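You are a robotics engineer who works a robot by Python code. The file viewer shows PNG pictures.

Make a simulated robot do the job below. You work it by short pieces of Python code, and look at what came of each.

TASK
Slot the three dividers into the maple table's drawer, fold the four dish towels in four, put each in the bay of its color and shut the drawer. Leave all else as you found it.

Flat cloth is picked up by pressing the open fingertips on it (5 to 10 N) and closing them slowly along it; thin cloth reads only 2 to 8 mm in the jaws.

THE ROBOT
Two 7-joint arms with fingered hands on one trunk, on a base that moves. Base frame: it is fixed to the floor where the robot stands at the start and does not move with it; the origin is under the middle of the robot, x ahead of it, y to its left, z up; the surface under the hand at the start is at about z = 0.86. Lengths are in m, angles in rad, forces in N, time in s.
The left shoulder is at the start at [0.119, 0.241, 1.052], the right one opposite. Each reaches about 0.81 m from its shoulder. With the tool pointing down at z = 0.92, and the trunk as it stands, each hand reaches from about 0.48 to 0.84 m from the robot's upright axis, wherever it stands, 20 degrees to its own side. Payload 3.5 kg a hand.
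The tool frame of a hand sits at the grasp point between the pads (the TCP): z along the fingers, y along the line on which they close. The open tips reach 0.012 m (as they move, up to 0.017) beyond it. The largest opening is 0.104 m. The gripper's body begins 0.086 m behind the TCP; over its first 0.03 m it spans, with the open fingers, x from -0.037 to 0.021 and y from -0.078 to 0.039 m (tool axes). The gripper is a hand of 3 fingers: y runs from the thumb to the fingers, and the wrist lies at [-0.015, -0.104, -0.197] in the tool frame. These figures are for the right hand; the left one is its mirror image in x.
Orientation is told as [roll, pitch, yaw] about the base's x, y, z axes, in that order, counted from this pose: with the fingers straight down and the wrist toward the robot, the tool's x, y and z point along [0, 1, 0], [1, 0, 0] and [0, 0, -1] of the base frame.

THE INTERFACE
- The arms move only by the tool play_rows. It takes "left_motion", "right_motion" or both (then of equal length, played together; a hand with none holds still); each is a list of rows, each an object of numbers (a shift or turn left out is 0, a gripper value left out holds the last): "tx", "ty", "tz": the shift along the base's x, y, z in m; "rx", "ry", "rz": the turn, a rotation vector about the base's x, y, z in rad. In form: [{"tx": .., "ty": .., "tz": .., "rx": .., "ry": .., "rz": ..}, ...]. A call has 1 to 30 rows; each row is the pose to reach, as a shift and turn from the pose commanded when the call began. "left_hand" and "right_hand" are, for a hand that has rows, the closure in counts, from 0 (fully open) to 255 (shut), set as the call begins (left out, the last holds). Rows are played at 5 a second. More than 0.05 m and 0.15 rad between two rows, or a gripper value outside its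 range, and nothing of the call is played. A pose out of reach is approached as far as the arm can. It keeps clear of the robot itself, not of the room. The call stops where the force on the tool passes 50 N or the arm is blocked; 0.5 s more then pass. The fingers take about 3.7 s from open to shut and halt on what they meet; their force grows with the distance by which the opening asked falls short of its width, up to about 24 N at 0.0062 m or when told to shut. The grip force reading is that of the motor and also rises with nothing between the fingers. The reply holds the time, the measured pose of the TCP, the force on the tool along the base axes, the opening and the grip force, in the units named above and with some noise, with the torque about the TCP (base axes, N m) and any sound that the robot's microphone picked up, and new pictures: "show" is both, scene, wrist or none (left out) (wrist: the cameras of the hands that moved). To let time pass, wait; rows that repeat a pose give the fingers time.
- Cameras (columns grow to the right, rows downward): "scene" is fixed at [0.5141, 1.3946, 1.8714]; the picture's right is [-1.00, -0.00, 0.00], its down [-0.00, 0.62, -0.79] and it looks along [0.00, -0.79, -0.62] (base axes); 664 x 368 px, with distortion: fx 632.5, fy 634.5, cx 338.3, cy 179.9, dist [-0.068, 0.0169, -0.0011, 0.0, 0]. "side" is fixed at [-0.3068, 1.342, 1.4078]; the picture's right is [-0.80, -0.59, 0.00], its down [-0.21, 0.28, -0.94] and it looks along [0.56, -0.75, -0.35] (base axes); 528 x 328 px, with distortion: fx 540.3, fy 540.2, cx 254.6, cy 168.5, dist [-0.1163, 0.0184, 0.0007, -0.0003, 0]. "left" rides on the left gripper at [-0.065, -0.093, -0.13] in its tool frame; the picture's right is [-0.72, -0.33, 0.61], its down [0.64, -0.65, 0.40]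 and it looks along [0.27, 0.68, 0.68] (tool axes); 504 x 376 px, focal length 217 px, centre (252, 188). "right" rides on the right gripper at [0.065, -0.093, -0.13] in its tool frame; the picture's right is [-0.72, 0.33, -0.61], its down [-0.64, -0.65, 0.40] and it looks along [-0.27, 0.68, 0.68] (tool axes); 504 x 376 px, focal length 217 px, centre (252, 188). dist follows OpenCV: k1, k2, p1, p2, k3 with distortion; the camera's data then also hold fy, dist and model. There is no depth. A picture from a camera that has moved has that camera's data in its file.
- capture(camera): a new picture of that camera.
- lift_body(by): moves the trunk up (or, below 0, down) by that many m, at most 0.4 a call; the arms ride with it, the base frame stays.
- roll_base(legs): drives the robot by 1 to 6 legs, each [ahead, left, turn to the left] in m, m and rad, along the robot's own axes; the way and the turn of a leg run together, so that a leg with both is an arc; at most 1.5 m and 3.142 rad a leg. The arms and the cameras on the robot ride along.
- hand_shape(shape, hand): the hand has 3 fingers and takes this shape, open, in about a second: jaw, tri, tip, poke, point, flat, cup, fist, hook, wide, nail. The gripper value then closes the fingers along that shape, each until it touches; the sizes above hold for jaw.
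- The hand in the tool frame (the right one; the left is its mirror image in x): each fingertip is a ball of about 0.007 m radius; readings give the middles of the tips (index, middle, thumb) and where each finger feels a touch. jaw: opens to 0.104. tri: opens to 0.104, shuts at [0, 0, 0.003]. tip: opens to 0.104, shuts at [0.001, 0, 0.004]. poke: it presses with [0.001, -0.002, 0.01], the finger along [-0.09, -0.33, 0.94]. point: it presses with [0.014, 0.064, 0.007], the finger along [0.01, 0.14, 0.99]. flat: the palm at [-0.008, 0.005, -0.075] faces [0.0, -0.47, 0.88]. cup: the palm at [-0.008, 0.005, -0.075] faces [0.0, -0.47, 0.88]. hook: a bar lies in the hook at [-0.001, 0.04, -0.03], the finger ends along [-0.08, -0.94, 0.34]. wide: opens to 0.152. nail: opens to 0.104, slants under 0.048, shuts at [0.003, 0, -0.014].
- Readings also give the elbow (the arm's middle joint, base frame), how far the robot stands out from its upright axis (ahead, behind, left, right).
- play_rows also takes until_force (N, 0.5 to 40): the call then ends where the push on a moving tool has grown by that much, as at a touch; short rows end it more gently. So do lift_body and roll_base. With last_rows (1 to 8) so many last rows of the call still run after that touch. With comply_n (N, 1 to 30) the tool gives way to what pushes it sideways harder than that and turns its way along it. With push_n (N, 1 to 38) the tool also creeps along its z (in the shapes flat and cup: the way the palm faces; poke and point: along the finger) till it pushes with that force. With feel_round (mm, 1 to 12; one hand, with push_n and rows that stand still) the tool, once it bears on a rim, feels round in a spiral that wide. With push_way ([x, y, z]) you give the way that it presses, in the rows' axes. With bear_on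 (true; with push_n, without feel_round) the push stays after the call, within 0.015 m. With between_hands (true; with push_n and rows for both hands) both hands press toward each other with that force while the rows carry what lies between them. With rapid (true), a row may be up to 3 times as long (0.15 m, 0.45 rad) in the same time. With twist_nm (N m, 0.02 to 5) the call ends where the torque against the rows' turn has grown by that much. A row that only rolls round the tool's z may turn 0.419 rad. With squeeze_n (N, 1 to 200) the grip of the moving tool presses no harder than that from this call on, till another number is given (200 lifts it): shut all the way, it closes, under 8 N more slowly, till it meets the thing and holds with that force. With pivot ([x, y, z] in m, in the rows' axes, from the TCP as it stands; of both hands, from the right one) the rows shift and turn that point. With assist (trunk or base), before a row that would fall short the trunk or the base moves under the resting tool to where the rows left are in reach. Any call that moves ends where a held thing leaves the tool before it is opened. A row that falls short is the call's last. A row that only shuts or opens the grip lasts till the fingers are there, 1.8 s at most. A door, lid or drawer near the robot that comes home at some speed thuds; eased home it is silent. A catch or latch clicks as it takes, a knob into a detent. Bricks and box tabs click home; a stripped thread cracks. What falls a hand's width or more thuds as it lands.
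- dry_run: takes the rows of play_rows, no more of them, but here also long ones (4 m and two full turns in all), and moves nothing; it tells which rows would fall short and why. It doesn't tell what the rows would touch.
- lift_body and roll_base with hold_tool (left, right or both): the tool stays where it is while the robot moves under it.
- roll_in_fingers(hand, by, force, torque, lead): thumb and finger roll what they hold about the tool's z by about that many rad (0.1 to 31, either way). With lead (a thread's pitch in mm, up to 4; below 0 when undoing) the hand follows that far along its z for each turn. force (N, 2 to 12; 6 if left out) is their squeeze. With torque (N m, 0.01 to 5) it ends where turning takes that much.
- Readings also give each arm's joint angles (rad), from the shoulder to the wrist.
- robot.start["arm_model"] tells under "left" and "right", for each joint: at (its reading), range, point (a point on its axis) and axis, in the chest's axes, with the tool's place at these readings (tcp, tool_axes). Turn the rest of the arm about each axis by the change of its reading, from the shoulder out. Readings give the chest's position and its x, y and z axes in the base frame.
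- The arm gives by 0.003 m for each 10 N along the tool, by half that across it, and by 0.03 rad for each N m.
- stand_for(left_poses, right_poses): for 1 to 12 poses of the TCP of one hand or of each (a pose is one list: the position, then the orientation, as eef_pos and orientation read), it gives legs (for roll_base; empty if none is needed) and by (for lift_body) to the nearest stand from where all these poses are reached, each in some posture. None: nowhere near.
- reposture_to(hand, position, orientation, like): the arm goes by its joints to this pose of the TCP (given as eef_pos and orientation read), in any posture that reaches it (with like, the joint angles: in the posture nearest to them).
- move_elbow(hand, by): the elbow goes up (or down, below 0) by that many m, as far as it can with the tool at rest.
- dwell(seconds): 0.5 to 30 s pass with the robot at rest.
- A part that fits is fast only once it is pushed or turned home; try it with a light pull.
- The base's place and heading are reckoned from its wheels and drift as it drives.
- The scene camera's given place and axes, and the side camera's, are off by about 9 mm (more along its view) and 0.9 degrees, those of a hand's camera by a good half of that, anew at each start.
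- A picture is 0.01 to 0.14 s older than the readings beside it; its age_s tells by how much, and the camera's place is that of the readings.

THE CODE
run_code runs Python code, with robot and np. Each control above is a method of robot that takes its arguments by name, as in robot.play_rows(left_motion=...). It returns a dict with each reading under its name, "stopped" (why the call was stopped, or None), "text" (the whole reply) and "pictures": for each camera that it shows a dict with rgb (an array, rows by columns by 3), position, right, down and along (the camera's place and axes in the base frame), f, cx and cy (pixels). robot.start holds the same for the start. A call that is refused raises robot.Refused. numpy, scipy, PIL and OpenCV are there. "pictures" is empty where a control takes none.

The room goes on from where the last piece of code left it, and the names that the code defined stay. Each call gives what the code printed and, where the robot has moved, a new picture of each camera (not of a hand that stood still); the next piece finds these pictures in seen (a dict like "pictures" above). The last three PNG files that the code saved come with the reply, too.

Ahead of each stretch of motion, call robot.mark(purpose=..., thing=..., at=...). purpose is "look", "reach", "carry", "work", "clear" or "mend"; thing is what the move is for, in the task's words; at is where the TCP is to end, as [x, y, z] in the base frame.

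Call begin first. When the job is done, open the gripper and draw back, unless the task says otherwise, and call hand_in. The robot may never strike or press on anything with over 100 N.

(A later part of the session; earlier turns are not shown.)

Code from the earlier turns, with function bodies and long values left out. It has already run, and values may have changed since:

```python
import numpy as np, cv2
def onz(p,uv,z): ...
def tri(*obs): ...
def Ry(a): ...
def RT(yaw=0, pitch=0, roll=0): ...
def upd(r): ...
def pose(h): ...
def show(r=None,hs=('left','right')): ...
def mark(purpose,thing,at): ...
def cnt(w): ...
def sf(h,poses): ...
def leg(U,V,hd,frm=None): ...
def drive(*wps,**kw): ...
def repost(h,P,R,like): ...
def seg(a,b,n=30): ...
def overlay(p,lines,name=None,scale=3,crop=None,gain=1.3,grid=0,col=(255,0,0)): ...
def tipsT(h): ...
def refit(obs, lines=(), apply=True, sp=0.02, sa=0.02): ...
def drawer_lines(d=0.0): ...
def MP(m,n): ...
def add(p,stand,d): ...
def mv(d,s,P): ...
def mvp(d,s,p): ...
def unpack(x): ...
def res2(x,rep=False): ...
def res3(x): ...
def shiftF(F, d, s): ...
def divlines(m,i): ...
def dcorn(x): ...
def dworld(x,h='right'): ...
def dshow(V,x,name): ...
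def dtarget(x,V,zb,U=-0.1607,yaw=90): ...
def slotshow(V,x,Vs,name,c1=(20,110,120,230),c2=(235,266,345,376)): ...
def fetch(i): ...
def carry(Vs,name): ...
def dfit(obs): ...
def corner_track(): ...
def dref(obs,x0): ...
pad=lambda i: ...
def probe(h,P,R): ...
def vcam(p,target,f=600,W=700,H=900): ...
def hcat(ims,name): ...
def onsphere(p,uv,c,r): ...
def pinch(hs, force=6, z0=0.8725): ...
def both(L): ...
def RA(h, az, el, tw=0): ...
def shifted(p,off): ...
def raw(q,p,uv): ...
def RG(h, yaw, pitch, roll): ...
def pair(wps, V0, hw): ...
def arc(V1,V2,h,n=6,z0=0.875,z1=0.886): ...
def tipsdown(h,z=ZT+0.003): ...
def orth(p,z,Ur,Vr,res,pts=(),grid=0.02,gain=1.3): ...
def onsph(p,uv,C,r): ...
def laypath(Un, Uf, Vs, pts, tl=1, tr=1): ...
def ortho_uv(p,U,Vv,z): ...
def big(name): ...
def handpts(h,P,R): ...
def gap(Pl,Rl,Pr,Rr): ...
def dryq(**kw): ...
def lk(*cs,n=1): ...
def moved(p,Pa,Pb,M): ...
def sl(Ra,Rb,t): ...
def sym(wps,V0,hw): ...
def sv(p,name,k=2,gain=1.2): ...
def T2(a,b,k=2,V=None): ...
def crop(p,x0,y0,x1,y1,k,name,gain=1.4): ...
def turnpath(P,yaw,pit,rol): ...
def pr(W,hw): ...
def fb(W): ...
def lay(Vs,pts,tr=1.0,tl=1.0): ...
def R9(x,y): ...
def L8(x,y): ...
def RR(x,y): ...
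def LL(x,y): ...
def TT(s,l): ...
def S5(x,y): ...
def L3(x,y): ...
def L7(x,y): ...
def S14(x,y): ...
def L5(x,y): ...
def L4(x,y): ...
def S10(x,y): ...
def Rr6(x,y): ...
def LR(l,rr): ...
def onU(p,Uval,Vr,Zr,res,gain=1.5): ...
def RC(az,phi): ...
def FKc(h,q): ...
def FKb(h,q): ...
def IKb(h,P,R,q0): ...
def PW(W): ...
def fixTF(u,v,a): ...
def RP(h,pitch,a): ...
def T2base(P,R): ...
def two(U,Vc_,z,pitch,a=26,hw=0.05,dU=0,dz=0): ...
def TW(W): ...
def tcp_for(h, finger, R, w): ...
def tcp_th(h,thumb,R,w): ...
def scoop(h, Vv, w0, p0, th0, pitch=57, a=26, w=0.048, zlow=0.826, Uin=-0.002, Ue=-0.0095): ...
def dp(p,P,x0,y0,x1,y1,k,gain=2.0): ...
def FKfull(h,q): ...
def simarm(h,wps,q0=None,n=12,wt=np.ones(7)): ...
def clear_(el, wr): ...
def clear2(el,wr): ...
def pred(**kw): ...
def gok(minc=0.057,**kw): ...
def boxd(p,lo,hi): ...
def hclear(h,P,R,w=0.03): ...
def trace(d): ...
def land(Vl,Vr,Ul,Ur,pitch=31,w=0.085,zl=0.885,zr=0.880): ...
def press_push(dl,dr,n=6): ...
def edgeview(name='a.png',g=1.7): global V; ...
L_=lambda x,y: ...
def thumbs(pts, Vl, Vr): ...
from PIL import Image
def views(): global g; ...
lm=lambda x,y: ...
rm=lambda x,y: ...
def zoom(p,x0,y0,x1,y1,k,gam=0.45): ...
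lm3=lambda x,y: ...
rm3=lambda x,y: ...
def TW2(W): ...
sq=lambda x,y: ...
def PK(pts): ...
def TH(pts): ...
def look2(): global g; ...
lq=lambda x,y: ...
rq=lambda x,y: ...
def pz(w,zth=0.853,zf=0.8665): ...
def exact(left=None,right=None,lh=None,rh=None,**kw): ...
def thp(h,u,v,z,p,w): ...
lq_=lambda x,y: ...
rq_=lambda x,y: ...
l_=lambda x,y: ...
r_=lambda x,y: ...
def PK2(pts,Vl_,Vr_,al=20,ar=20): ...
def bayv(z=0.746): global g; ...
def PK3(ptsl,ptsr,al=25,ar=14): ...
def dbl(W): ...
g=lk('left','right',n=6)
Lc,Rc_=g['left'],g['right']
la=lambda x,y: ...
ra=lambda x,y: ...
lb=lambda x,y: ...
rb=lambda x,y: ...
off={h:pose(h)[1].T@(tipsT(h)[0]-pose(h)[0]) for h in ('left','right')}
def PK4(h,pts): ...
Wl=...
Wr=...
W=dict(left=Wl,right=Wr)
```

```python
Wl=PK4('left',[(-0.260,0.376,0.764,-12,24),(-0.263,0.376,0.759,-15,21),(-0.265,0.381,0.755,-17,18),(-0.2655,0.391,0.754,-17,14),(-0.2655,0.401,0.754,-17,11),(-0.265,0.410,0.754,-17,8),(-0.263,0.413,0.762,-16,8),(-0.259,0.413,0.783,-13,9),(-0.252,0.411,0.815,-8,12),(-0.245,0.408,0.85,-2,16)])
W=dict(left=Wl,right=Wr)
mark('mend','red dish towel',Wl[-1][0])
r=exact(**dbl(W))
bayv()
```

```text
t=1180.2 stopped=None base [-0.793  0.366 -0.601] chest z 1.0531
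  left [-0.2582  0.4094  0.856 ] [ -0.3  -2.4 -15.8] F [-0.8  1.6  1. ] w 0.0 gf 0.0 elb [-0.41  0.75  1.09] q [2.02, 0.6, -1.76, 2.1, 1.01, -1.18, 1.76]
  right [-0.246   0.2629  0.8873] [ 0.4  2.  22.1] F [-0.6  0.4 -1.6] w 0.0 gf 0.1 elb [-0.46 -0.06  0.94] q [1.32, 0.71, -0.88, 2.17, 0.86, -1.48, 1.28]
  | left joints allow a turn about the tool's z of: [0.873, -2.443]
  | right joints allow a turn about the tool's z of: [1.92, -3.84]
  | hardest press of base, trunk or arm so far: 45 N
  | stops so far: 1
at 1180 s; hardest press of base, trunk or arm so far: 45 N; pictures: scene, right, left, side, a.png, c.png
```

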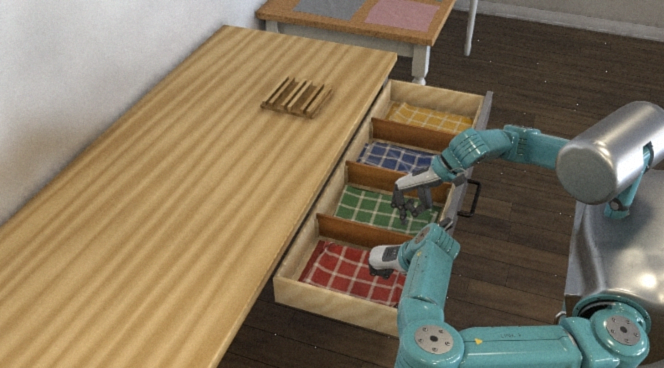

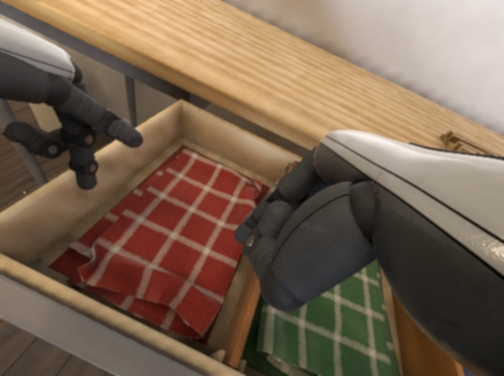

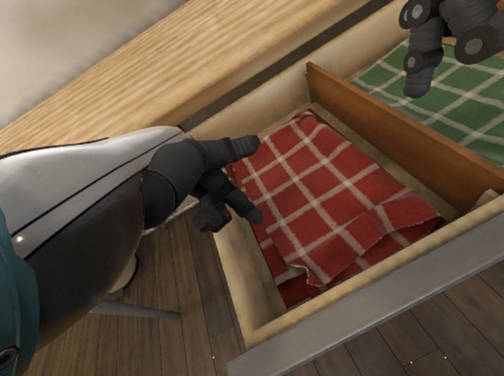

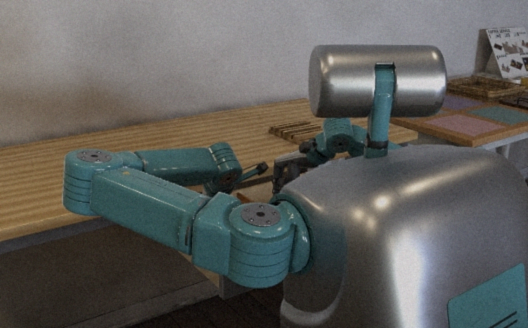

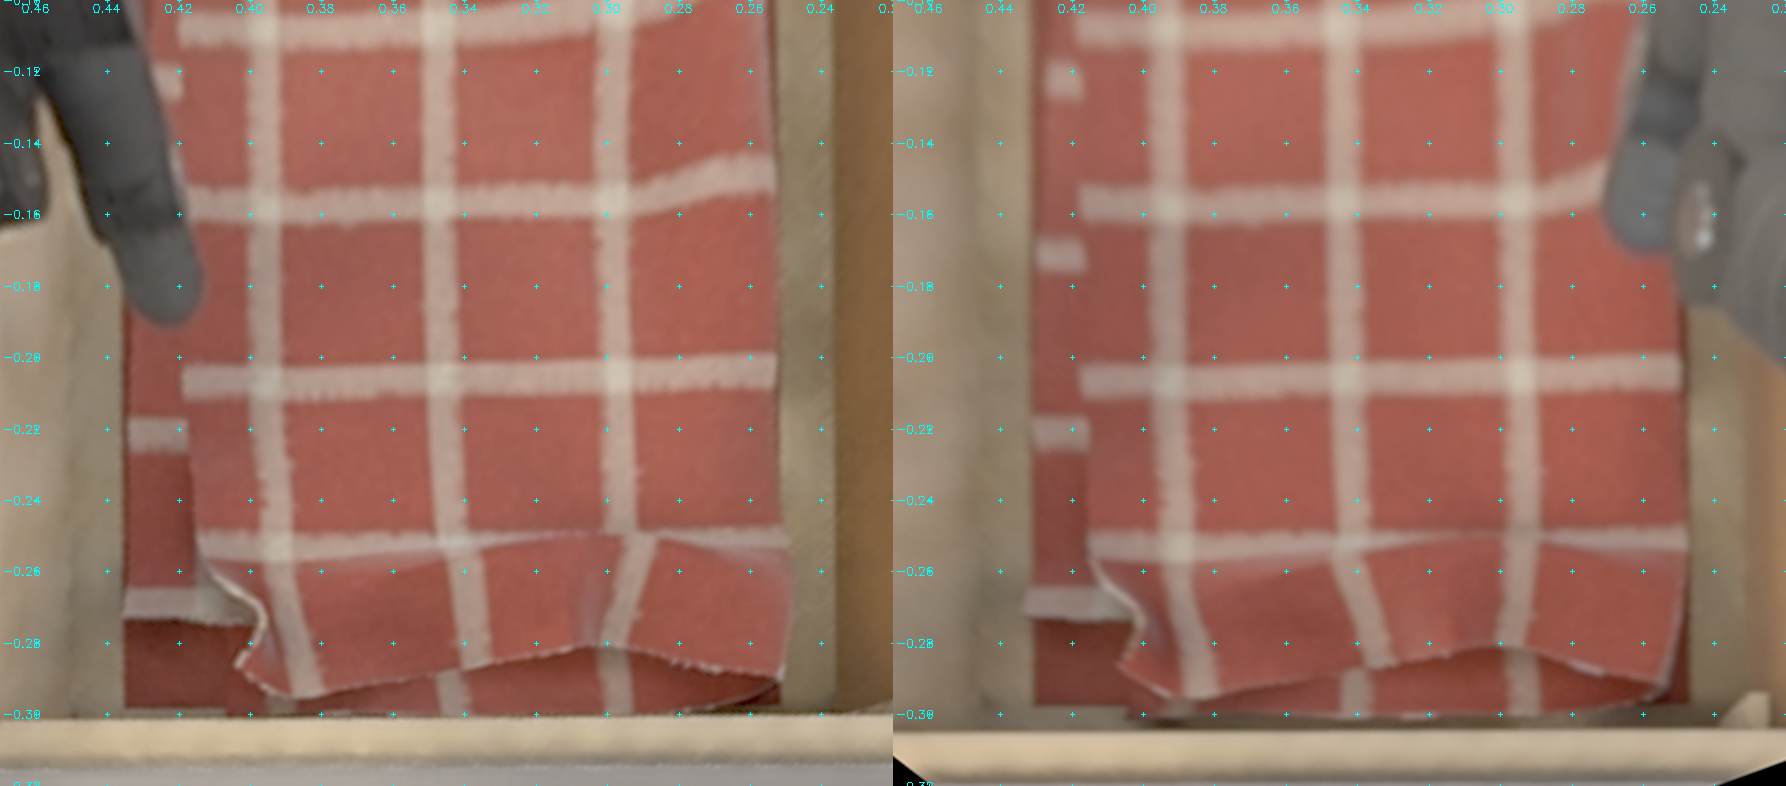

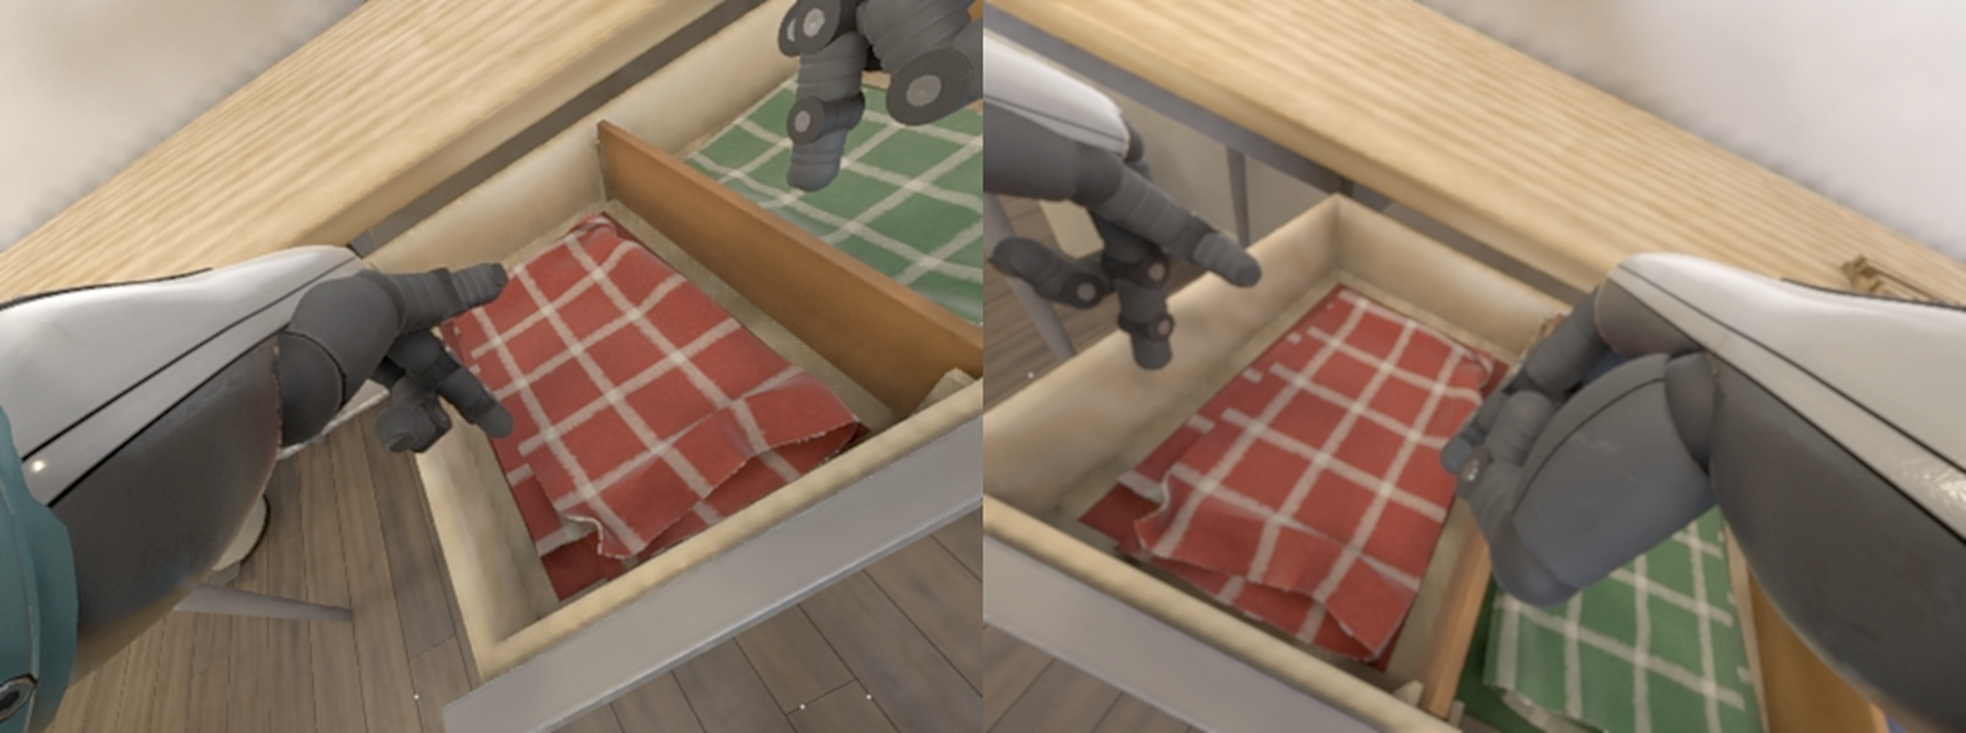

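```python
g=lk('scene',n=6)
Image.fromarray(crop(g['scene'],265,70,505,345,4,None,1.3)).save('a.png')
for yaw0,p0,v in ((0,52,0.12),(15,52,0.12),(25,50,0.125),(35,48,0.13)):
    Wr=[((-0.30,0.21,0.905),RT(yaw0*0.4,15)@Ry(np.radians(14))),((-0.385,v+0.02,0.875),RT(yaw0,35)@Ry(np.radians(5))),((-0.39,v,0.81),RT(yaw0,p0-4)),((-0.365,v,0.77),RT(yaw0,p0)),((-0.2,v,0.766),RT(yaw0*0.5+3,55)),((0.004,v,0.766),RT(5,56))]
    print(yaw0,dryq(right=Wr))
    o=simarm('right',[(np.array(a),b) for a,b in Wr],n=3)
    for q,e,w_ in o[2::3]: print('    ',np.round(q,2),np.round(e,2),np.round(w_,2),round(clear2(e,w_),3))
print([ (j['range']) for j in robot.start['arm_model']['right']['joints']] if 'joints' in robot.start['arm_model']['right'] else robot.start['arm_model']['right'].keys())
```

```text
0 right hand would fall short: row 3, 4, 5, 6, 7, 8, 9, 10, 11, 12, 13 (row 3: joint 4 at its end (1 is at the shoulder); short by 0.019 m and 0.07 rad; another posture of the arm reaches the last pose; with assist the robot looks f
     [ 1.27  0.93 -0.87  2.55  0.68 -1.56  1.36] [-0.5  -0.11  0.95] [-0.45  0.15  1.06] 0.203
     [ 0.74  1.39 -1.11  2.94 -0.35 -1.43  1.56] [-0.63 -0.17  0.98] [-0.58  0.11  0.97] 0.284
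     [ 0.43  1.3  -1.35  2.66 -1.15 -1.42  1.75] [-0.65 -0.16  0.94] [-0.61  0.11  0.86] 0.267
     [ 0.44  1.2  -1.35  2.44 -1.24 -1.37  1.86] [-0.65 -0.15  0.91] [-0.58  0.11  0.81] 0.243
     [ 0.76  1.   -1.19  2.01 -0.99 -0.98  1.93] [-0.58 -0.12  0.89] [-0.42  0.09  0.79] 0.078
     [ 1.13  0.55 -1.13  1.09 -1.22 -0.49  2.28] [-0.46 -0.01  0.88] [-0.22  0.09  0.79] 0.0
15 right hand would fall short: row 3, 4, 5, 6, 7, 8, 9, 10, 11, 12 (row 3: joint 4 at its end (1 is at the shoulder); short by 0.012 m and 0.035 rad; another posture of the arm reaches the last pose; with assist the robot looks for 
     [ 1.24  0.99 -0.83  2.53  0.76 -1.42  1.25] [-0.51 -0.12  0.96] [-0.44  0.13  1.06] 0.217
     [ 0.63  1.77 -0.99  2.85 -0.46 -0.85  1.85] [-0.68 -0.18  1.09] [-0.57  0.06  0.98] 0.272
     [ 0.45  1.55 -1.33  2.6  -1.27 -1.09  2.06] [-0.66 -0.18  1.01] [-0.6   0.05  0.86] 0.256
     [ 0.46  1.39 -1.33  2.38 -1.38 -1.08  2.15] [-0.65 -0.17  0.97] [-0.57  0.05  0.81] 0.231
     [ 0.75  1.06 -1.16  1.98 -1.09 -0.81  2.07] [-0.59 -0.13  0.9 ] [-0.42  0.06  0.79] 0.073
     [ 1.12  0.54 -1.1   1.09 -1.23 -0.48  2.27] [-0.46 -0.01  0.87] [-0.22  0.09  0.79] 0.0
25 right hand would fall short: row 4, 5, 6, 7, 8, 9, 10, 11, 12, 13 (row 4: joint 4 at its end (1 is at the shoulder); short by 0.028 m and 0.105 rad; another posture of the arm reaches the last pose; with assist the robot looks for
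     [ 1.22  1.02 -0.81  2.51  0.81 -1.33  1.17] [-0.52 -0.12  0.96] [-0.44  0.12  1.06] 0.225
     [ 0.79  1.84 -1.1   2.75 -0.57 -0.54  1.97] [-0.69 -0.17  1.1 ] [-0.55  0.03  0.98] 0.259
     [ 0.75  1.65 -1.54  2.55 -1.36 -0.84  2.25] [-0.67 -0.18  1.04] [-0.58  0.02  0.87] 0.241
     [ 0.74  1.48 -1.55  2.34 -1.48 -0.9   2.34] [-0.65 -0.17  1.  ] [-0.56  0.02  0.82] 0.214
     [ 0.94  1.11 -1.39  1.95 -1.16 -0.8   2.23] [-0.57 -0.13  0.92] [-0.41  0.05  0.79] 0.067
     [ 1.21  0.56 -1.31  1.09 -1.13 -0.57  2.32] [-0.45 -0.02  0.89] [-0.22  0.09  0.79] 0.0
35 right hand would fall short: row 4, 5, 6, 7, 8, 9, 10, 11, 12 (row 4: joint 4 at its end (1 is at the shoulder); short by 0.011 m and 0.035 rad; another posture of the arm reaches the last pose; with assist the robot looks for a p
     [ 1.2   1.05 -0.79  2.48  0.88 -1.25  1.08] [-0.53 -0.13  0.96] [-0.43  0.11  1.06] 0.229
     [ 1.18  1.82 -1.38  2.65 -0.54 -0.21  1.9 ] [-0.71 -0.17  1.08] [-0.53  0.01  0.98] 0.241
     [ 1.69  1.75 -2.29  2.49 -1.59 -0.46  2.51] [-0.71 -0.18  1.03] [-0.56 -0.    0.88] 0.22
     [ 1.65  1.51 -2.4   2.29 -1.66 -0.75  2.59] [-0.64 -0.18  1.02] [-0.53 -0.01  0.82] 0.192
     [ 1.62  1.04 -2.23  1.92 -1.16 -1.02  2.51] [-0.51 -0.13  0.99] [-0.4   0.04  0.79] 0.06
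     [ 1.58  0.52 -2.06  1.09 -0.8  -0.86  2.6 ] [-0.41 -0.01  0.96] [-0.22  0.1   0.79] 0.0
dict_keys(['at', 'range', 'point', 'axis', 'slides', 'tcp', 'tool_axes'])
at 1180 s; hardest press of base, trunk or arm so far: 45 N; pictures: scene, side, a.png
```

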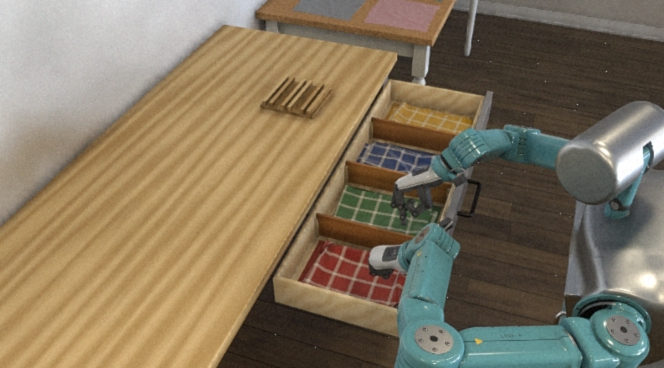

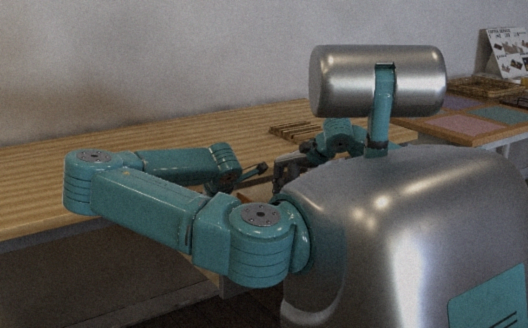

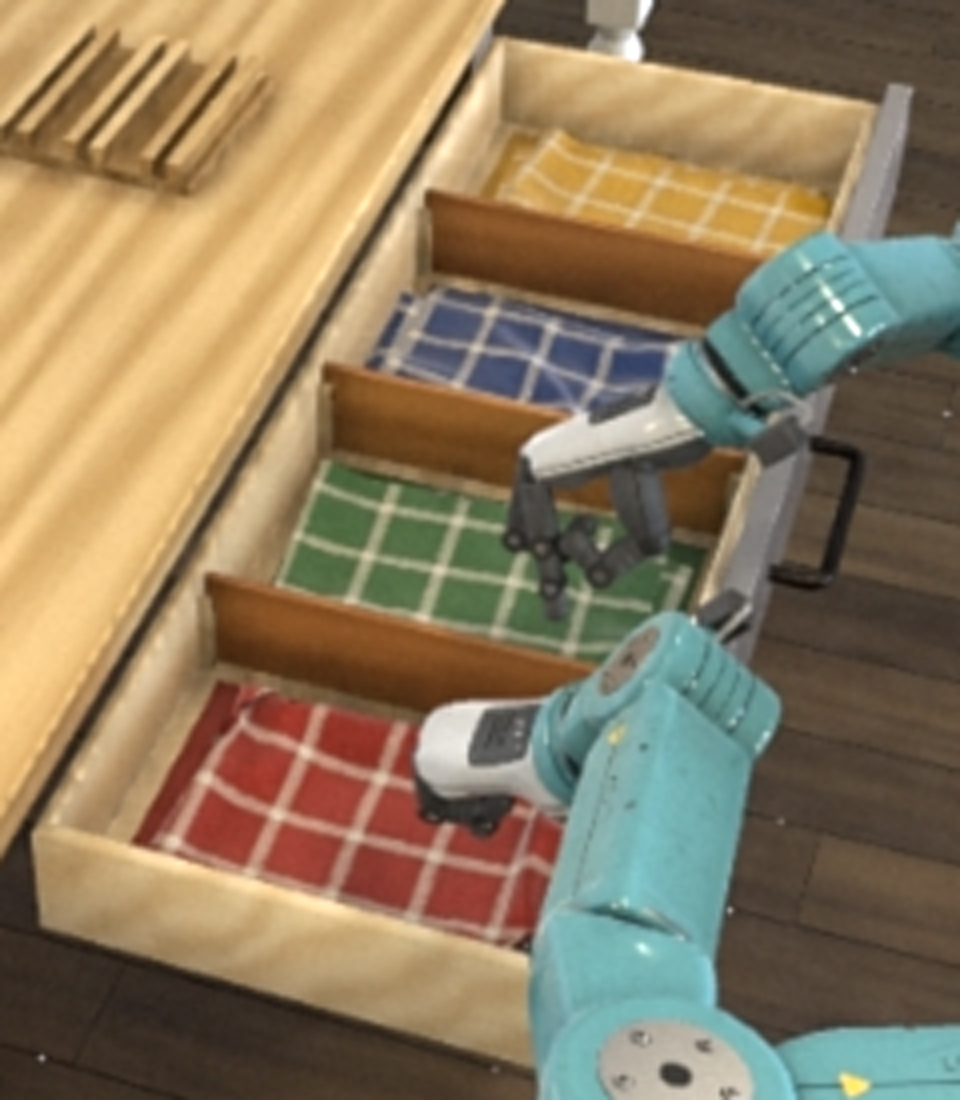

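```python
print(np.round(robot.start['arm_model']['right']['range'],2))
P0,R0=pose('right')
for dU,dV in ((-0.062,0.0),(-0.075,0.0),(-0.075,-0.10),(-0.075,0.05)):
  for yaw0,v in ((25,0.125),(38,0.125)):
    s=np.array([dU,dV,0])
    Wt=[((-0.33,0.17+dV*0.5,0.885),RT(yaw0*0.7,25)@Ry(np.radians(10))),((-0.372,v+0.005,0.865),RT(yaw0,45)),((-0.378,v,0.81),RT(yaw0*0.8,52)),((-0.362,v,0.77),RT(yaw0*0.5,54)),((-0.2,v,0.766),RT(7,55)),((0.008,v,0.766),RT(3,54))]
    Wr=[(np.array(a)-s,b) for a,b in Wt]
    o=simarm('right',Wr,n=3)
    print(dU,dV,yaw0,dryq(right=Wr)[:150],'maxq4',round(max(q[3] for q,e,w_ in o),2),'end q',np.round(o[-1][0],2))
```

```text
[[-1.15  2.97]
 [-0.4   2.57]
 [-2.57  2.57]
 [ 0.03  2.51]
 [-2.86  2.86]
 [-2.01  2.01]
 [-3.    3.  ]]
-0.062 0.0 25 right hand would fall short: row 7, 8 (row 7: joint 4 at its end (1 is at the shoulder); short by 0.006 m and 0.035 rad; another posture of the arm re maxq4 2.27 end q [ 0.45 -2.12  0.96  0.41  4.95  0.54  0.02]
-0.062 0.0 38 every row is in reach maxq4 2.23 end q [ 2.47  0.3  -5.5   2.2   0.29 -0.75 -3.88]
-0.075 0.0 25 right hand would fall short: row 21 (row 21: joint 7 at its end (1 is at the shoulder); short by 0.011 m and 0.0 rad; the last pose is in reach with t maxq4 2.24 end q [ 1.5   0.04 -1.7  -0.25  0.66  0.88  1.15]
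-0.075 0.0 38 right hand would fall short: row 22 (row 22: the arm is stretched; short by 0.011 m and 0.0 rad; the last pose is in reach with the trunk moved by -0. maxq4 2.22 end q [ 1.5   0.05  0.06 -0.23  2.44 -0.88 -2.32]
-0.075 -0.1 25 right hand would fall short: row 7, 8, 9, 21 (row 7: joint 4 at its end (1 is at the shoulder); short by 0.008 m and 0.035 rad; the last pose is in re maxq4 2.35 end q [ 1.    0.36 -0.63  1.    0.1   0.21  0.81]
-0.075 -0.1 38 right hand would fall short: row 22 (row 22: the arm is stretched; short by 0.016 m and 0.0 rad; the last pose is in reach with the trunk moved by -0. maxq4 2.22 end q [ 0.9   0.14  0.23  1.1   1.79 -0.47 -1.17]
-0.075 0.05 25 right hand would fall short: row 20, 21 (row 20: joint 7 at its end (1 is at the shoulder); short by 0.004 m and 0.0 rad; the last pose is in reach wi maxq4 2.24 end q [ 1.09  0.5  -0.72  0.87  3.04 -0.35 -2.03]
-0.075 0.05 38 right hand would fall short: row 22 (row 22: the arm is stretched; short by 0.016 m and 0.0 rad; the last pose is in reach with the trunk moved by -0. maxq4 2.21 end q [ 1.03  0.35 -0.37  0.8   2.61 -0.44 -1.83]
at 1180 s; hardest press of base, trunk or arm so far: 45 N; pictures: scene, side
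```

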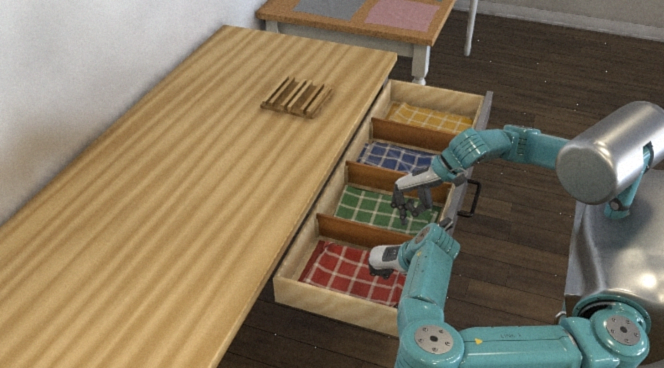

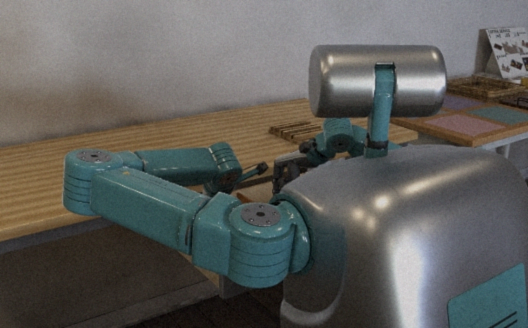

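```python
mark('reach','drawer',(-0.36,0.125,0.77))
r=drive((-0.905,0.366,0))
for h in ('left','right'): r=robot.hand_shape(shape='jaw',hand=h);upd(r)
show()
g=lk('left','right','scene',n=2)
im=np.hstack([np.asarray(g['left']['rgb']),np.asarray(g['right']['rgb'])]).astype(float)
Image.fromarray((255*(im/255)**0.7).astype(np.uint8)).resize((1966,733),Image.LANCZOS).save('c.png')
print(np.round(tipsT('left'),4),np.round(tipsT('right'),4))
```

```text
t=1182.0 stopped=None base [-0.903  0.366 -0.315] chest z 1.0531
  left [-0.3707  0.4134  0.8564] [  0.1  -2.3 -16.3] F [-0.9  1.1  1.1] w 0.0 gf 0.0 elb [-0.52  0.75  1.08] q [2.02, 0.61, -1.76, 2.11, 1.0, -1.17, 1.77]
  right [-0.3575  0.267   0.8876] [ 0.8  2.  22.1] F [-0.4  0.  -0.5] w 0.0 gf 0.0 elb [-0.57 -0.05  0.94] q [1.32, 0.71, -0.88, 2.17, 0.86, -1.48, 1.28]
  | hardest press of base, trunk or arm so far: 45 N
  | stops so far: 1
t=1184.1 stopped=None base [-0.903  0.366 -0.315] chest z 1.0531
  left [-0.3708  0.4134  0.8563] [  0.1  -2.3 -16.3] F [-0.6  1.2  1. ] w 0.043 gf 0.0 elb [-0.52  0.75  1.08] q [2.02, 0.61, -1.76, 2.11, 1.0, -1.17, 1.77]
  right [-0.3576  0.267   0.8875] [ 0.8  2.  22.1] F [-0.5 -0.  -0.5] w 0.093 gf 0.1 elb [-0.57 -0.05  0.94] q [1.32, 0.71, -0.88, 2.17, 0.86, -1.48, 1.28]
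  | hardest press of base, trunk or arm so far: 45 N
  | stops so far: 1
[[-0.3152  0.4154  0.8521]
 [-0.3119  0.4266  0.8529]
 [-0.3273  0.3719  0.8881]] [[-0.303   0.2734  0.8914]
 [-0.3056  0.2625  0.8805]
 [-0.4137  0.2687  0.882 ]]
at 1187 s; hardest press of base, trunk or arm so far: 45 N; pictures: scene, right, left, side, c.png
```

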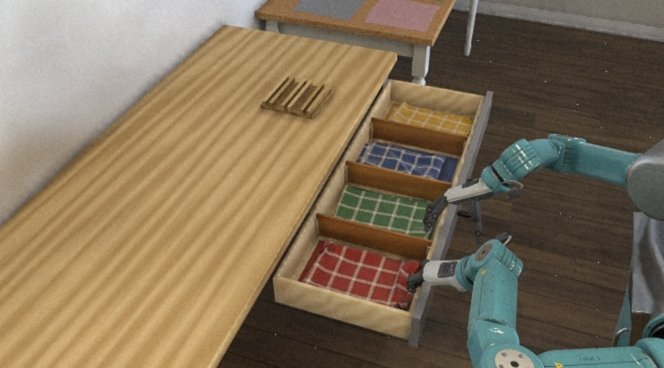

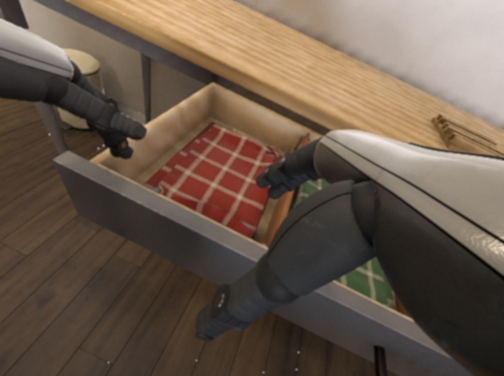

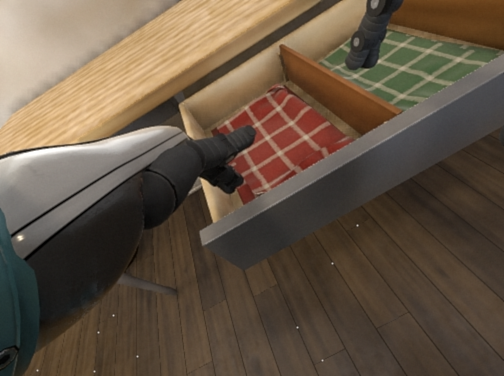

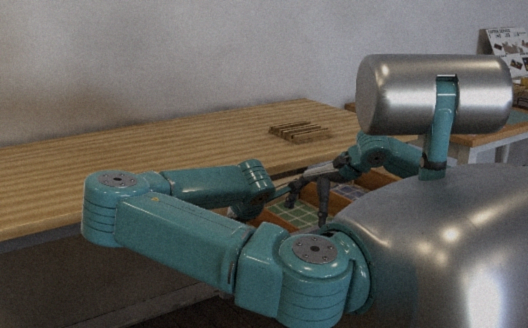

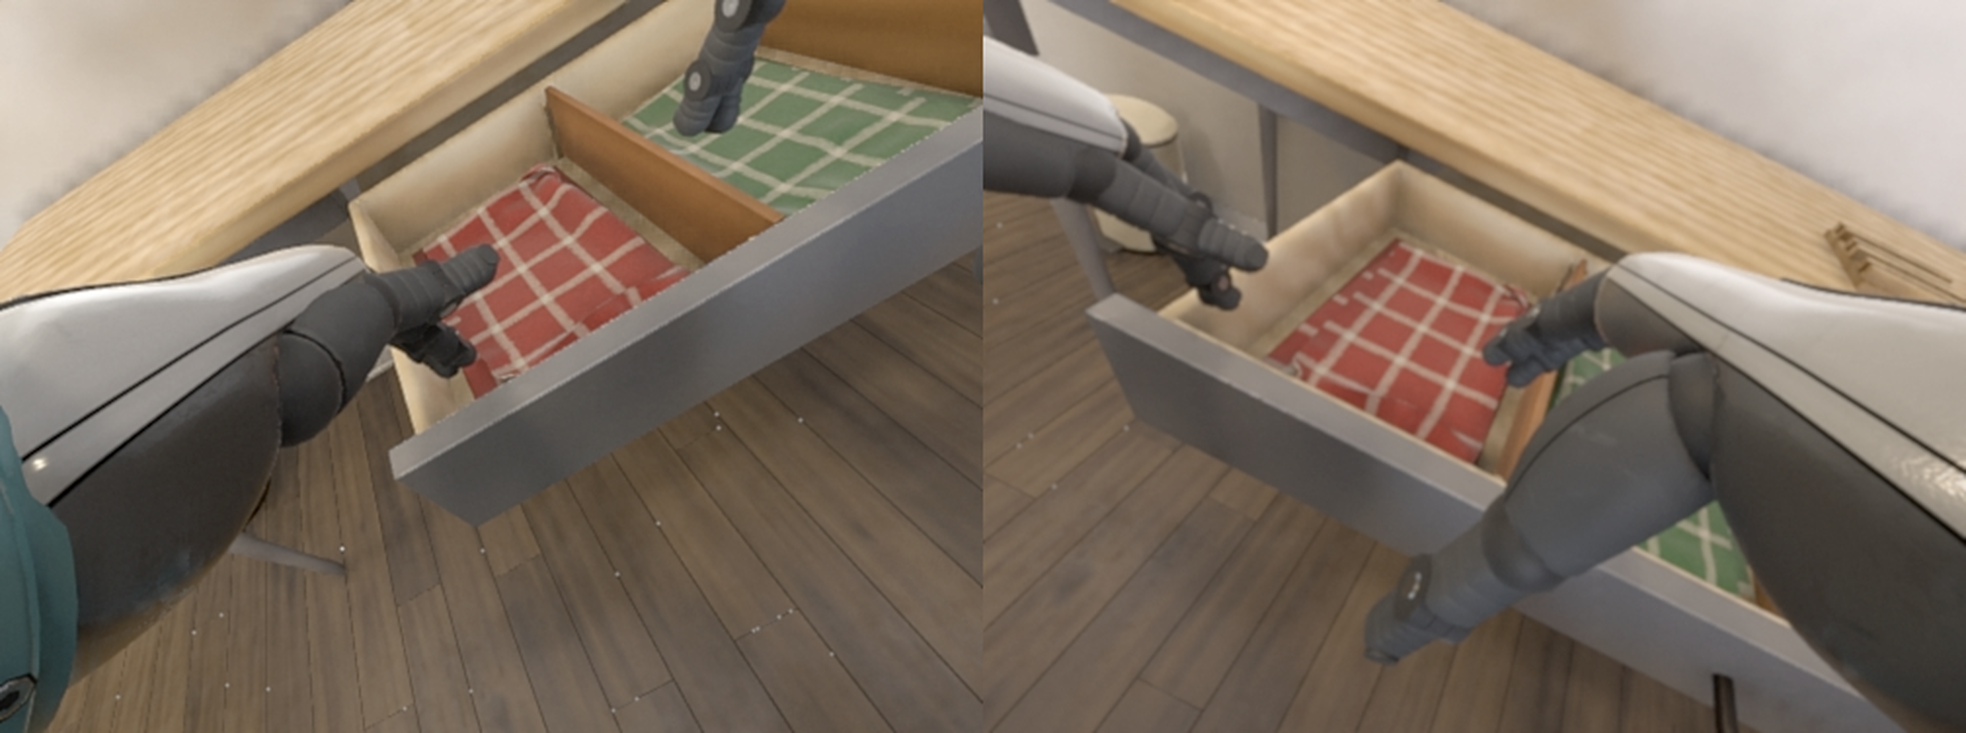

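```python
Lc,Rc_=g['left'],g['right'];k=1966/1008
for nm,p,uv in [('corner',Lc,(397,479)),('edge',Lc,(980,141)),('corner',Rc_,(1087-983,312)),('edge',Rc_,(1480-983,513)),('edge',Rc_,(1880-983,715))]:
    print(nm,np.round(onz(p,(uv[0]/k-0.25,uv[1]/k-0.25),0.8255),4))
v=0.125
Wr=[((-0.385,0.20,0.875),RT(10,22)@Ry(np.radians(12))),((-0.395,0.145,0.83),RT(14,42)@Ry(np.radians(3))),((-0.385,v+0.002,0.78),RT(10,53)),((-0.360,v,0.766),RT(8,56))]
Wl=[((-0.375,0.43,0.90),RP('left',8,18)),((-0.37,0.47,0.95),RP('left',20,20))]
print(dryq(left=Wl,right=Wr),pred(left=Wl,right=Wr))
print([hclear('right',P,R,0.02) for P,R in Wr])
print(dryq(right=Wr+[((-0.10,v,0.766),RT(5,56))]))
```

```text
corner [-0.3432  0.475   0.8255]
edge [-0.3403  0.158   0.8255]
corner [-0.3418  0.473   0.8255]
edge [-0.3434  0.2445  0.8255]
edge [-0.3437  0.0228  0.8255]
right hand would fall short: row 6, 7 (row 6: joint 4 at its end (1 is at the shoulder); short by 0.018 m and 0.087 rad; another posture of the arm reaches the last pose; with assist the robot looks for a place from which the rows {'left': (np.float64(0.261), [-0.54, 0.75, 1.16], [2.3, 0.59, -1.82, 2.35, 0.83, -1.57, 1.82]), 'right': (np.float64(0.209), [-0.82, -0.06, 0.81], [0.01, 0.66, -0.11, 1.92, -0.19, 0.23, 0.99])}
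[(np.float64(0.061), 7, 0), (np.float64(0.039), 7, 0), (np.float64(0.023), 7, 0), (np.float64(0.0), 7, 0)]
right hand would fall short: row 5, 6 (row 5: joint 4 at its end (1 is at the shoulder); short by 0.004 m and 0.017 rad; another posture of the arm reaches the last pose; with assist the robot looks for a place from which the rows
at 1190 s; hardest press of base, trunk or arm so far: 45 N; pictures: scene, side
```

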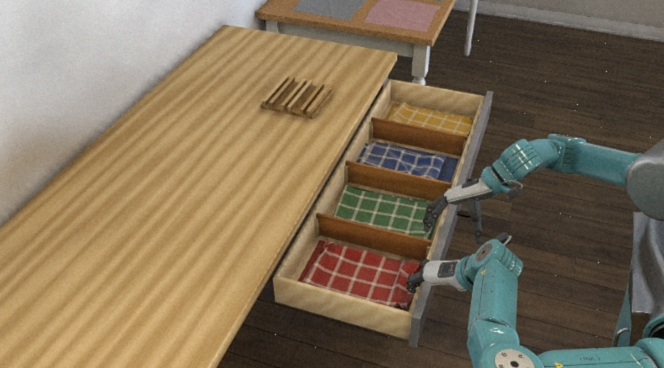

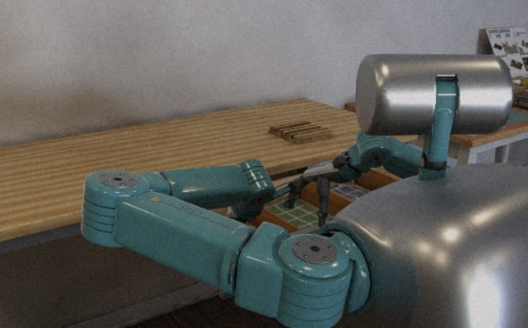

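```python
for y1,u1 in ((25,-0.368),(33,-0.372),(25,-0.36)):
    Wr=[((-0.355,0.21,0.878),RT(y1*0.6,24)@Ry(np.radians(13))),((u1,0.155,0.852),RT(y1,45)@Ry(np.radians(4))),((-0.376,0.132,0.812),RT(y1*0.8,54)),((-0.372,v+0.002,0.778),RT(y1*0.5,56)),((-0.361,v,0.766),RT(9,56))]
    Wl=[((-0.36,0.43,0.90),RP('left',8,20)),((-0.33,0.47,0.945),RP('left',22,26))]
    print(y1,u1,dryq(left=Wl,right=Wr),pred(left=Wl,right=Wr))
    print([float(hclear('right',P,R,w)[0]) for (P,R),w in zip(Wr,(0.065,0.04,0.02,0.005,0))])
    print(dryq(right=Wr+[((-0.10,v,0.766),RT(5,56))]))
```

```text
25 -0.368 every row is in reach {'left': (np.float64(0.26), [-0.54, 0.77, 1.13], [2.23, 0.67, -1.84, 2.26, 0.69, -1.39, 1.79]), 'right': (np.float64(0.174), [-0.71, -0.15, 0.94], [0.87, 1.23, -1.43, 1.92, 1.49, 0.81, -0.27])}
[0.049, 0.034, 0.019, 0.015, 0.006]
every row is in reach
33 -0.372 every row is in reach {'left': (np.float64(0.26), [-0.54, 0.77, 1.13], [2.23, 0.67, -1.84, 2.26, 0.69, -1.39, 1.79]), 'right': (np.float64(0.154), [-0.83, -0.01, 0.78], [0.01, 0.47, 0.05, 1.92, 2.23, -0.36, -1.53])}
[0.048, 0.037, 0.017, 0.013, 0.006]
every row is in reach
25 -0.36 every row is in reach {'left': (np.float64(0.26), [-0.54, 0.77, 1.13], [2.23, 0.67, -1.84, 2.26, 0.69, -1.39, 1.79]), 'right': (np.float64(0.166), [-0.71, -0.15, 0.94], [0.9, 1.23, -1.46, 1.92, 1.49, 0.82, -0.27])}
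[0.049, 0.026, 0.019, 0.015, 0.006]
every row is in reach
at 1194 s; hardest press of base, trunk or arm so far: 45 N; pictures: scene, side
```

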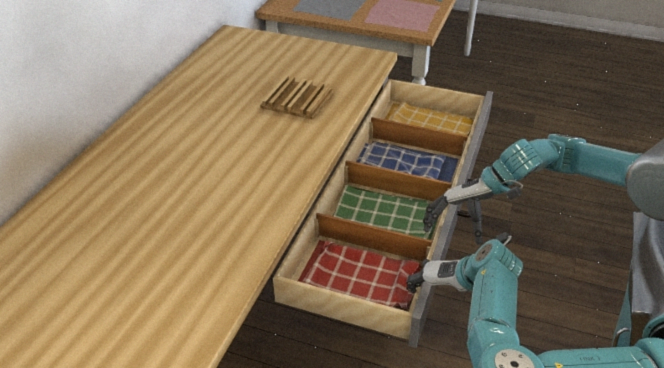

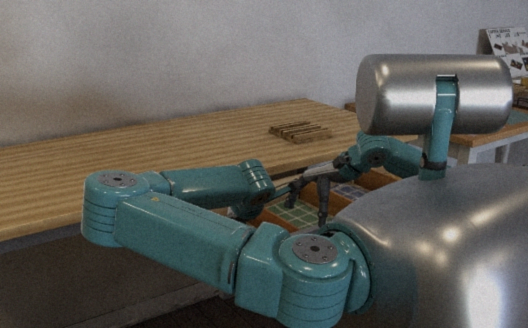

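```python
for y1,u1,p2,p3,ye in ((12,-0.355,40,48,0),(18,-0.36,40,48,3),(25,-0.362,36,46,5),(18,-0.36,45,56,0),(25,-0.365,32,42,8)):
    Wr=[((-0.35,0.21,0.878),RT(y1*0.6,p2/2)@Ry(np.radians(13))),((u1,0.155,0.852),RT(y1,p2)@Ry(np.radians(4))),((-0.374,0.132,0.812),RT(y1*0.7,p3-3)),((-0.372,v+0.002,0.778),RT(y1*0.35,p3)),((-0.364,v,0.768),RT(ye,p3))]
    W2=Wr+[((-0.10,v,0.766),RT(0,55))]
    o=simarm('right',[(np.array(a),b) for a,b in W2],n=6)
    print(y1,u1,p2,p3,dryq(left=Wl,right=Wr)[:110],'|',dryq(right=W2)[:60])
    print('   q6',[round(float(q[5]),2) for q,e,w_ in o[2::3]],'q4max',round(max(q[3] for q,e,w_ in o),2),np.round(o[-1][0],2),np.round(o[-1][1],2))
    print('  ',[float(hclear('right',P,R,w)[0]) for (P,R),w in zip(Wr,(0.065,0.04,0.02,0.005,0))])
```

```text
12 -0.355 40 48 every row is in reach | every row is in reach
   q6 [-1.1, -0.64, -0.41, -0.2, -0.19, -0.15, -0.11, -0.07, -0.09, -0.11, 0.0, 0.36] q4max 2.25 [ 1.01  0.36 -0.51  0.79 -0.12  0.36  0.91] [-0.58  0.03  0.85]
   [0.048, 0.024, 0.015, 0.014, 0.009]
18 -0.36 40 48 every row is in reach | every row is in reach
   q6 [-1.07, -0.59, -0.31, -0.04, -0.06, -0.06, -0.05, -0.03, -0.05, -0.06, 0.03, 0.37] q4max 2.23 [ 1.05  0.42 -0.73  0.79  0.3   0.37  0.67] [-0.57  0.02  0.86]
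   [0.048, 0.028, 0.014, 0.013, 0.008]
25 -0.362 36 46 every row is in reach | every row is in reach
   q6 [-1.06, -0.61, -0.34, -0.23, -0.11, -0.06, 0.01, 0.06, 0.12, 0.17, -0.07, -0.51] q4max 2.2 [ 0.96  0.14  0.09  0.79  2.02 -0.51 -1.76] [-0.58  0.08  0.83]
   [0.049, 0.031, 0.012, 0.011, 0.006]
18 -0.36 45 56 every row is in reach | every row is in reach
   q6 [-1.05, -0.54, -0.24, 0.04, 0.05, 0.11, 0.13, 0.17, 0.13, 0.1, 0.1, 0.37] q4max 2.24 [ 1.05  0.42 -0.71  0.79  0.26  0.37  0.69] [-0.57  0.02  0.86]
   [0.046, 0.026, 0.018, 0.017, 0.012]
25 -0.365 32 42 every row is in reach | every row is in reach
   q6 [-1.08, -0.67, -0.42, -0.25, -0.05, 0.1, 0.25, 0.36, 0.35, 0.35, 0.16, 0.48] q4max 2.2 [ 1.21  0.52 -1.21  0.79  1.02  0.48  0.33] [-0.56 -0.    0.89]
   [0.05, 0.035, 0.01, 0.01, 0.004]
at 1199 s; hardest press of base, trunk or arm so far: 45 N; pictures: scene, side
```

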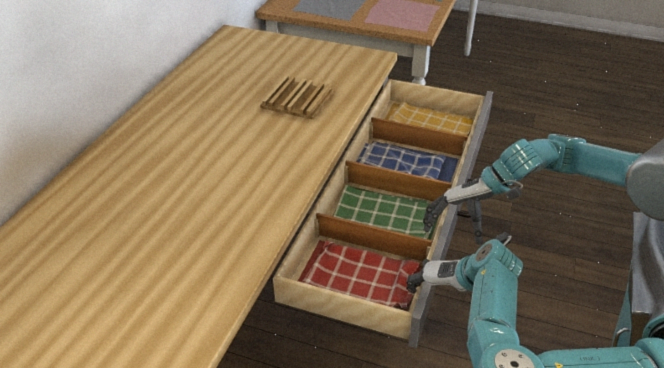

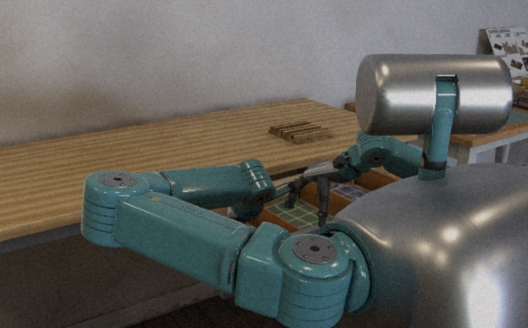

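```python
y1,u1,p2,p3,ye=12,-0.356,40,47,0
Wr=[((-0.35,0.21,0.878),RT(y1*0.6,p2/2)@Ry(np.radians(13))),((u1,0.155,0.852),RT(y1,p2)@Ry(np.radians(4))),((-0.374,0.132,0.812),RT(y1*0.7,p3-3)),((-0.372,v+0.002,0.778),RT(y1*0.35,p3)),((-0.363,v,0.768),RT(ye,p3))]
mark('reach','drawer',(-0.363,v,0.768))
r=gok(left=Wl,right=Wr,rh=255,lh=0,n=18)
print(np.round(tipsT('left'),4),np.round(tipsT('right'),4))
```

```text
pred {'left': (np.float64(0.26), [-0.54, 0.77, 1.13], [2.23, 0.67, -1.84, 2.26, 0.69, -1.39, 1.79]), 'right': (np.float64(0.199), [-0.83, -0.06, 0.81], [-0.02, 0.66, -0.11, 2.11, -0.11, -0.13, 0.93])}
t=1204.2 stopped=None base [-0.903  0.366 -0.315] chest z 1.0531
  left [-0.3302  0.47    0.9455] [ -1.   22.3 -25.4] F [-1.2  0.4  0.3] w 0.0416 gf 0.1 elb [-0.58  0.83  1.08] q [2.03, 0.95, -1.7, 2.28, 0.6, -0.96, 1.77]
  right [-0.363   0.1251  0.768 ] [ 0.  47.1  0.2] F [-1.7 -0.2 -3.3] w 0.0 gf 13.4 elb [-0.74 -0.12  0.87] q [0.43, 0.99, -0.86, 2.25, -0.79, -1.01, 1.6]
  | left joints allow a turn about the tool's z of: [6.283, -1.745]
  | right joints allow a turn about the tool's z of: [2.269, -1.222]
  | hardest press of base, trunk or arm so far: 45 N
  | stops so far: 1
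[[-0.2721  0.4678  0.97  ]
 [-0.2746  0.4807  0.9647]
 [-0.306   0.4345  0.9977]] [[-0.3608  0.1327  0.7688]
 [-0.3553  0.1163  0.7643]
 [-0.365   0.1263  0.7612]]
at 1204 s; hardest press of base, trunk or arm so far: 45 N; pictures: scene, right, left, side
```

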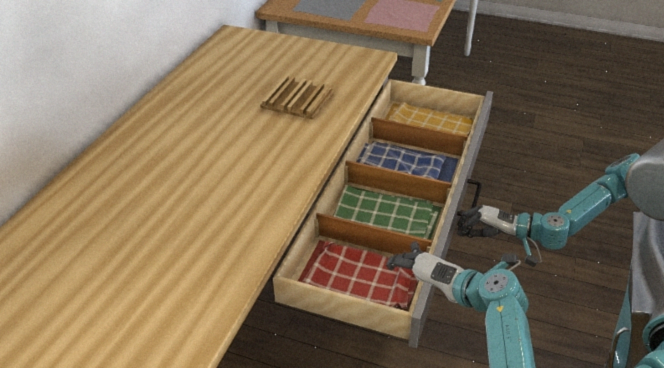

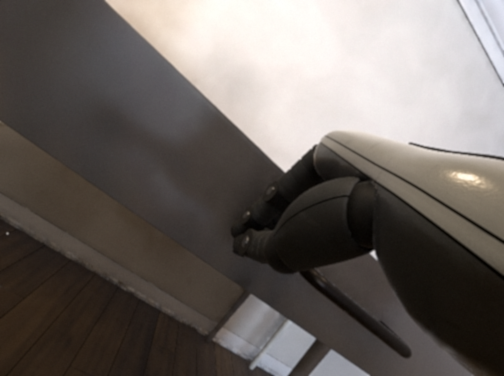

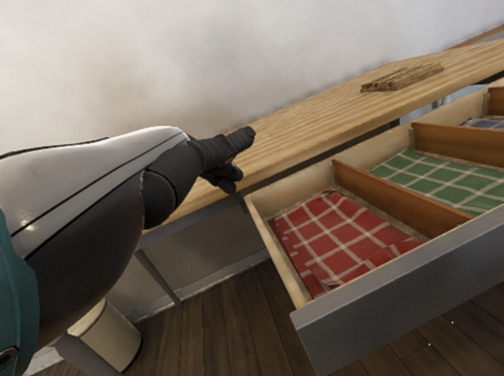

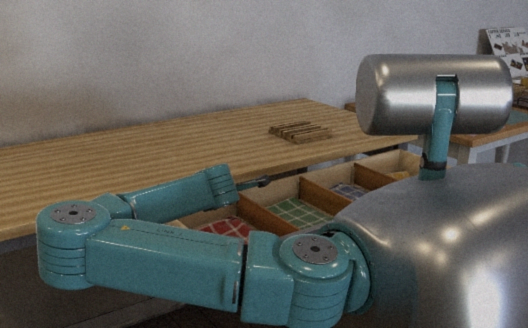

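```python
g=lk('scene',n=6);Image.fromarray(crop(g['scene'],265,70,505,345,4,None,1.3)).save('b.png')
mark('work','drawer',(0.006,v,0.766))
r=gok(minc=0.0,right=[((-0.34,v,0.768),RT(0,48)),((-0.24,v,0.767),RT(0,52)),((-0.125,v,0.766),RT(0,56))],step=0.014)
```

```text
pred {'right': (np.float64(0.0), [-0.58, -0.02, 0.88], [1.1, 0.6, -1.11, 0.99, -2.04, -0.45, 3.3])}
t=1213.8 stopped=None base [-0.903  0.366 -0.315] chest z 1.0531
  right [-0.1255  0.1254  0.766 ] [ 0.2 55.7 -0.4] F [-7.2  0.7 -3.6] w 0.0 gf 3.2 elb [-0.6   0.    0.84] q [0.93, 0.48, -0.82, 1.24, -1.09, -0.5, 1.87]
  | right_touch: [-, [-0.0117, 0.0193, -0.0003], -]
  | right joints allow a turn about the tool's z of: [4.887, -1.571]
  | hardest press of base, trunk or arm so far: 45 N
  | stops so far: 1
at 1214 s; hardest press of base, trunk or arm so far: 45 N; pictures: scene, right, side, b.png
```

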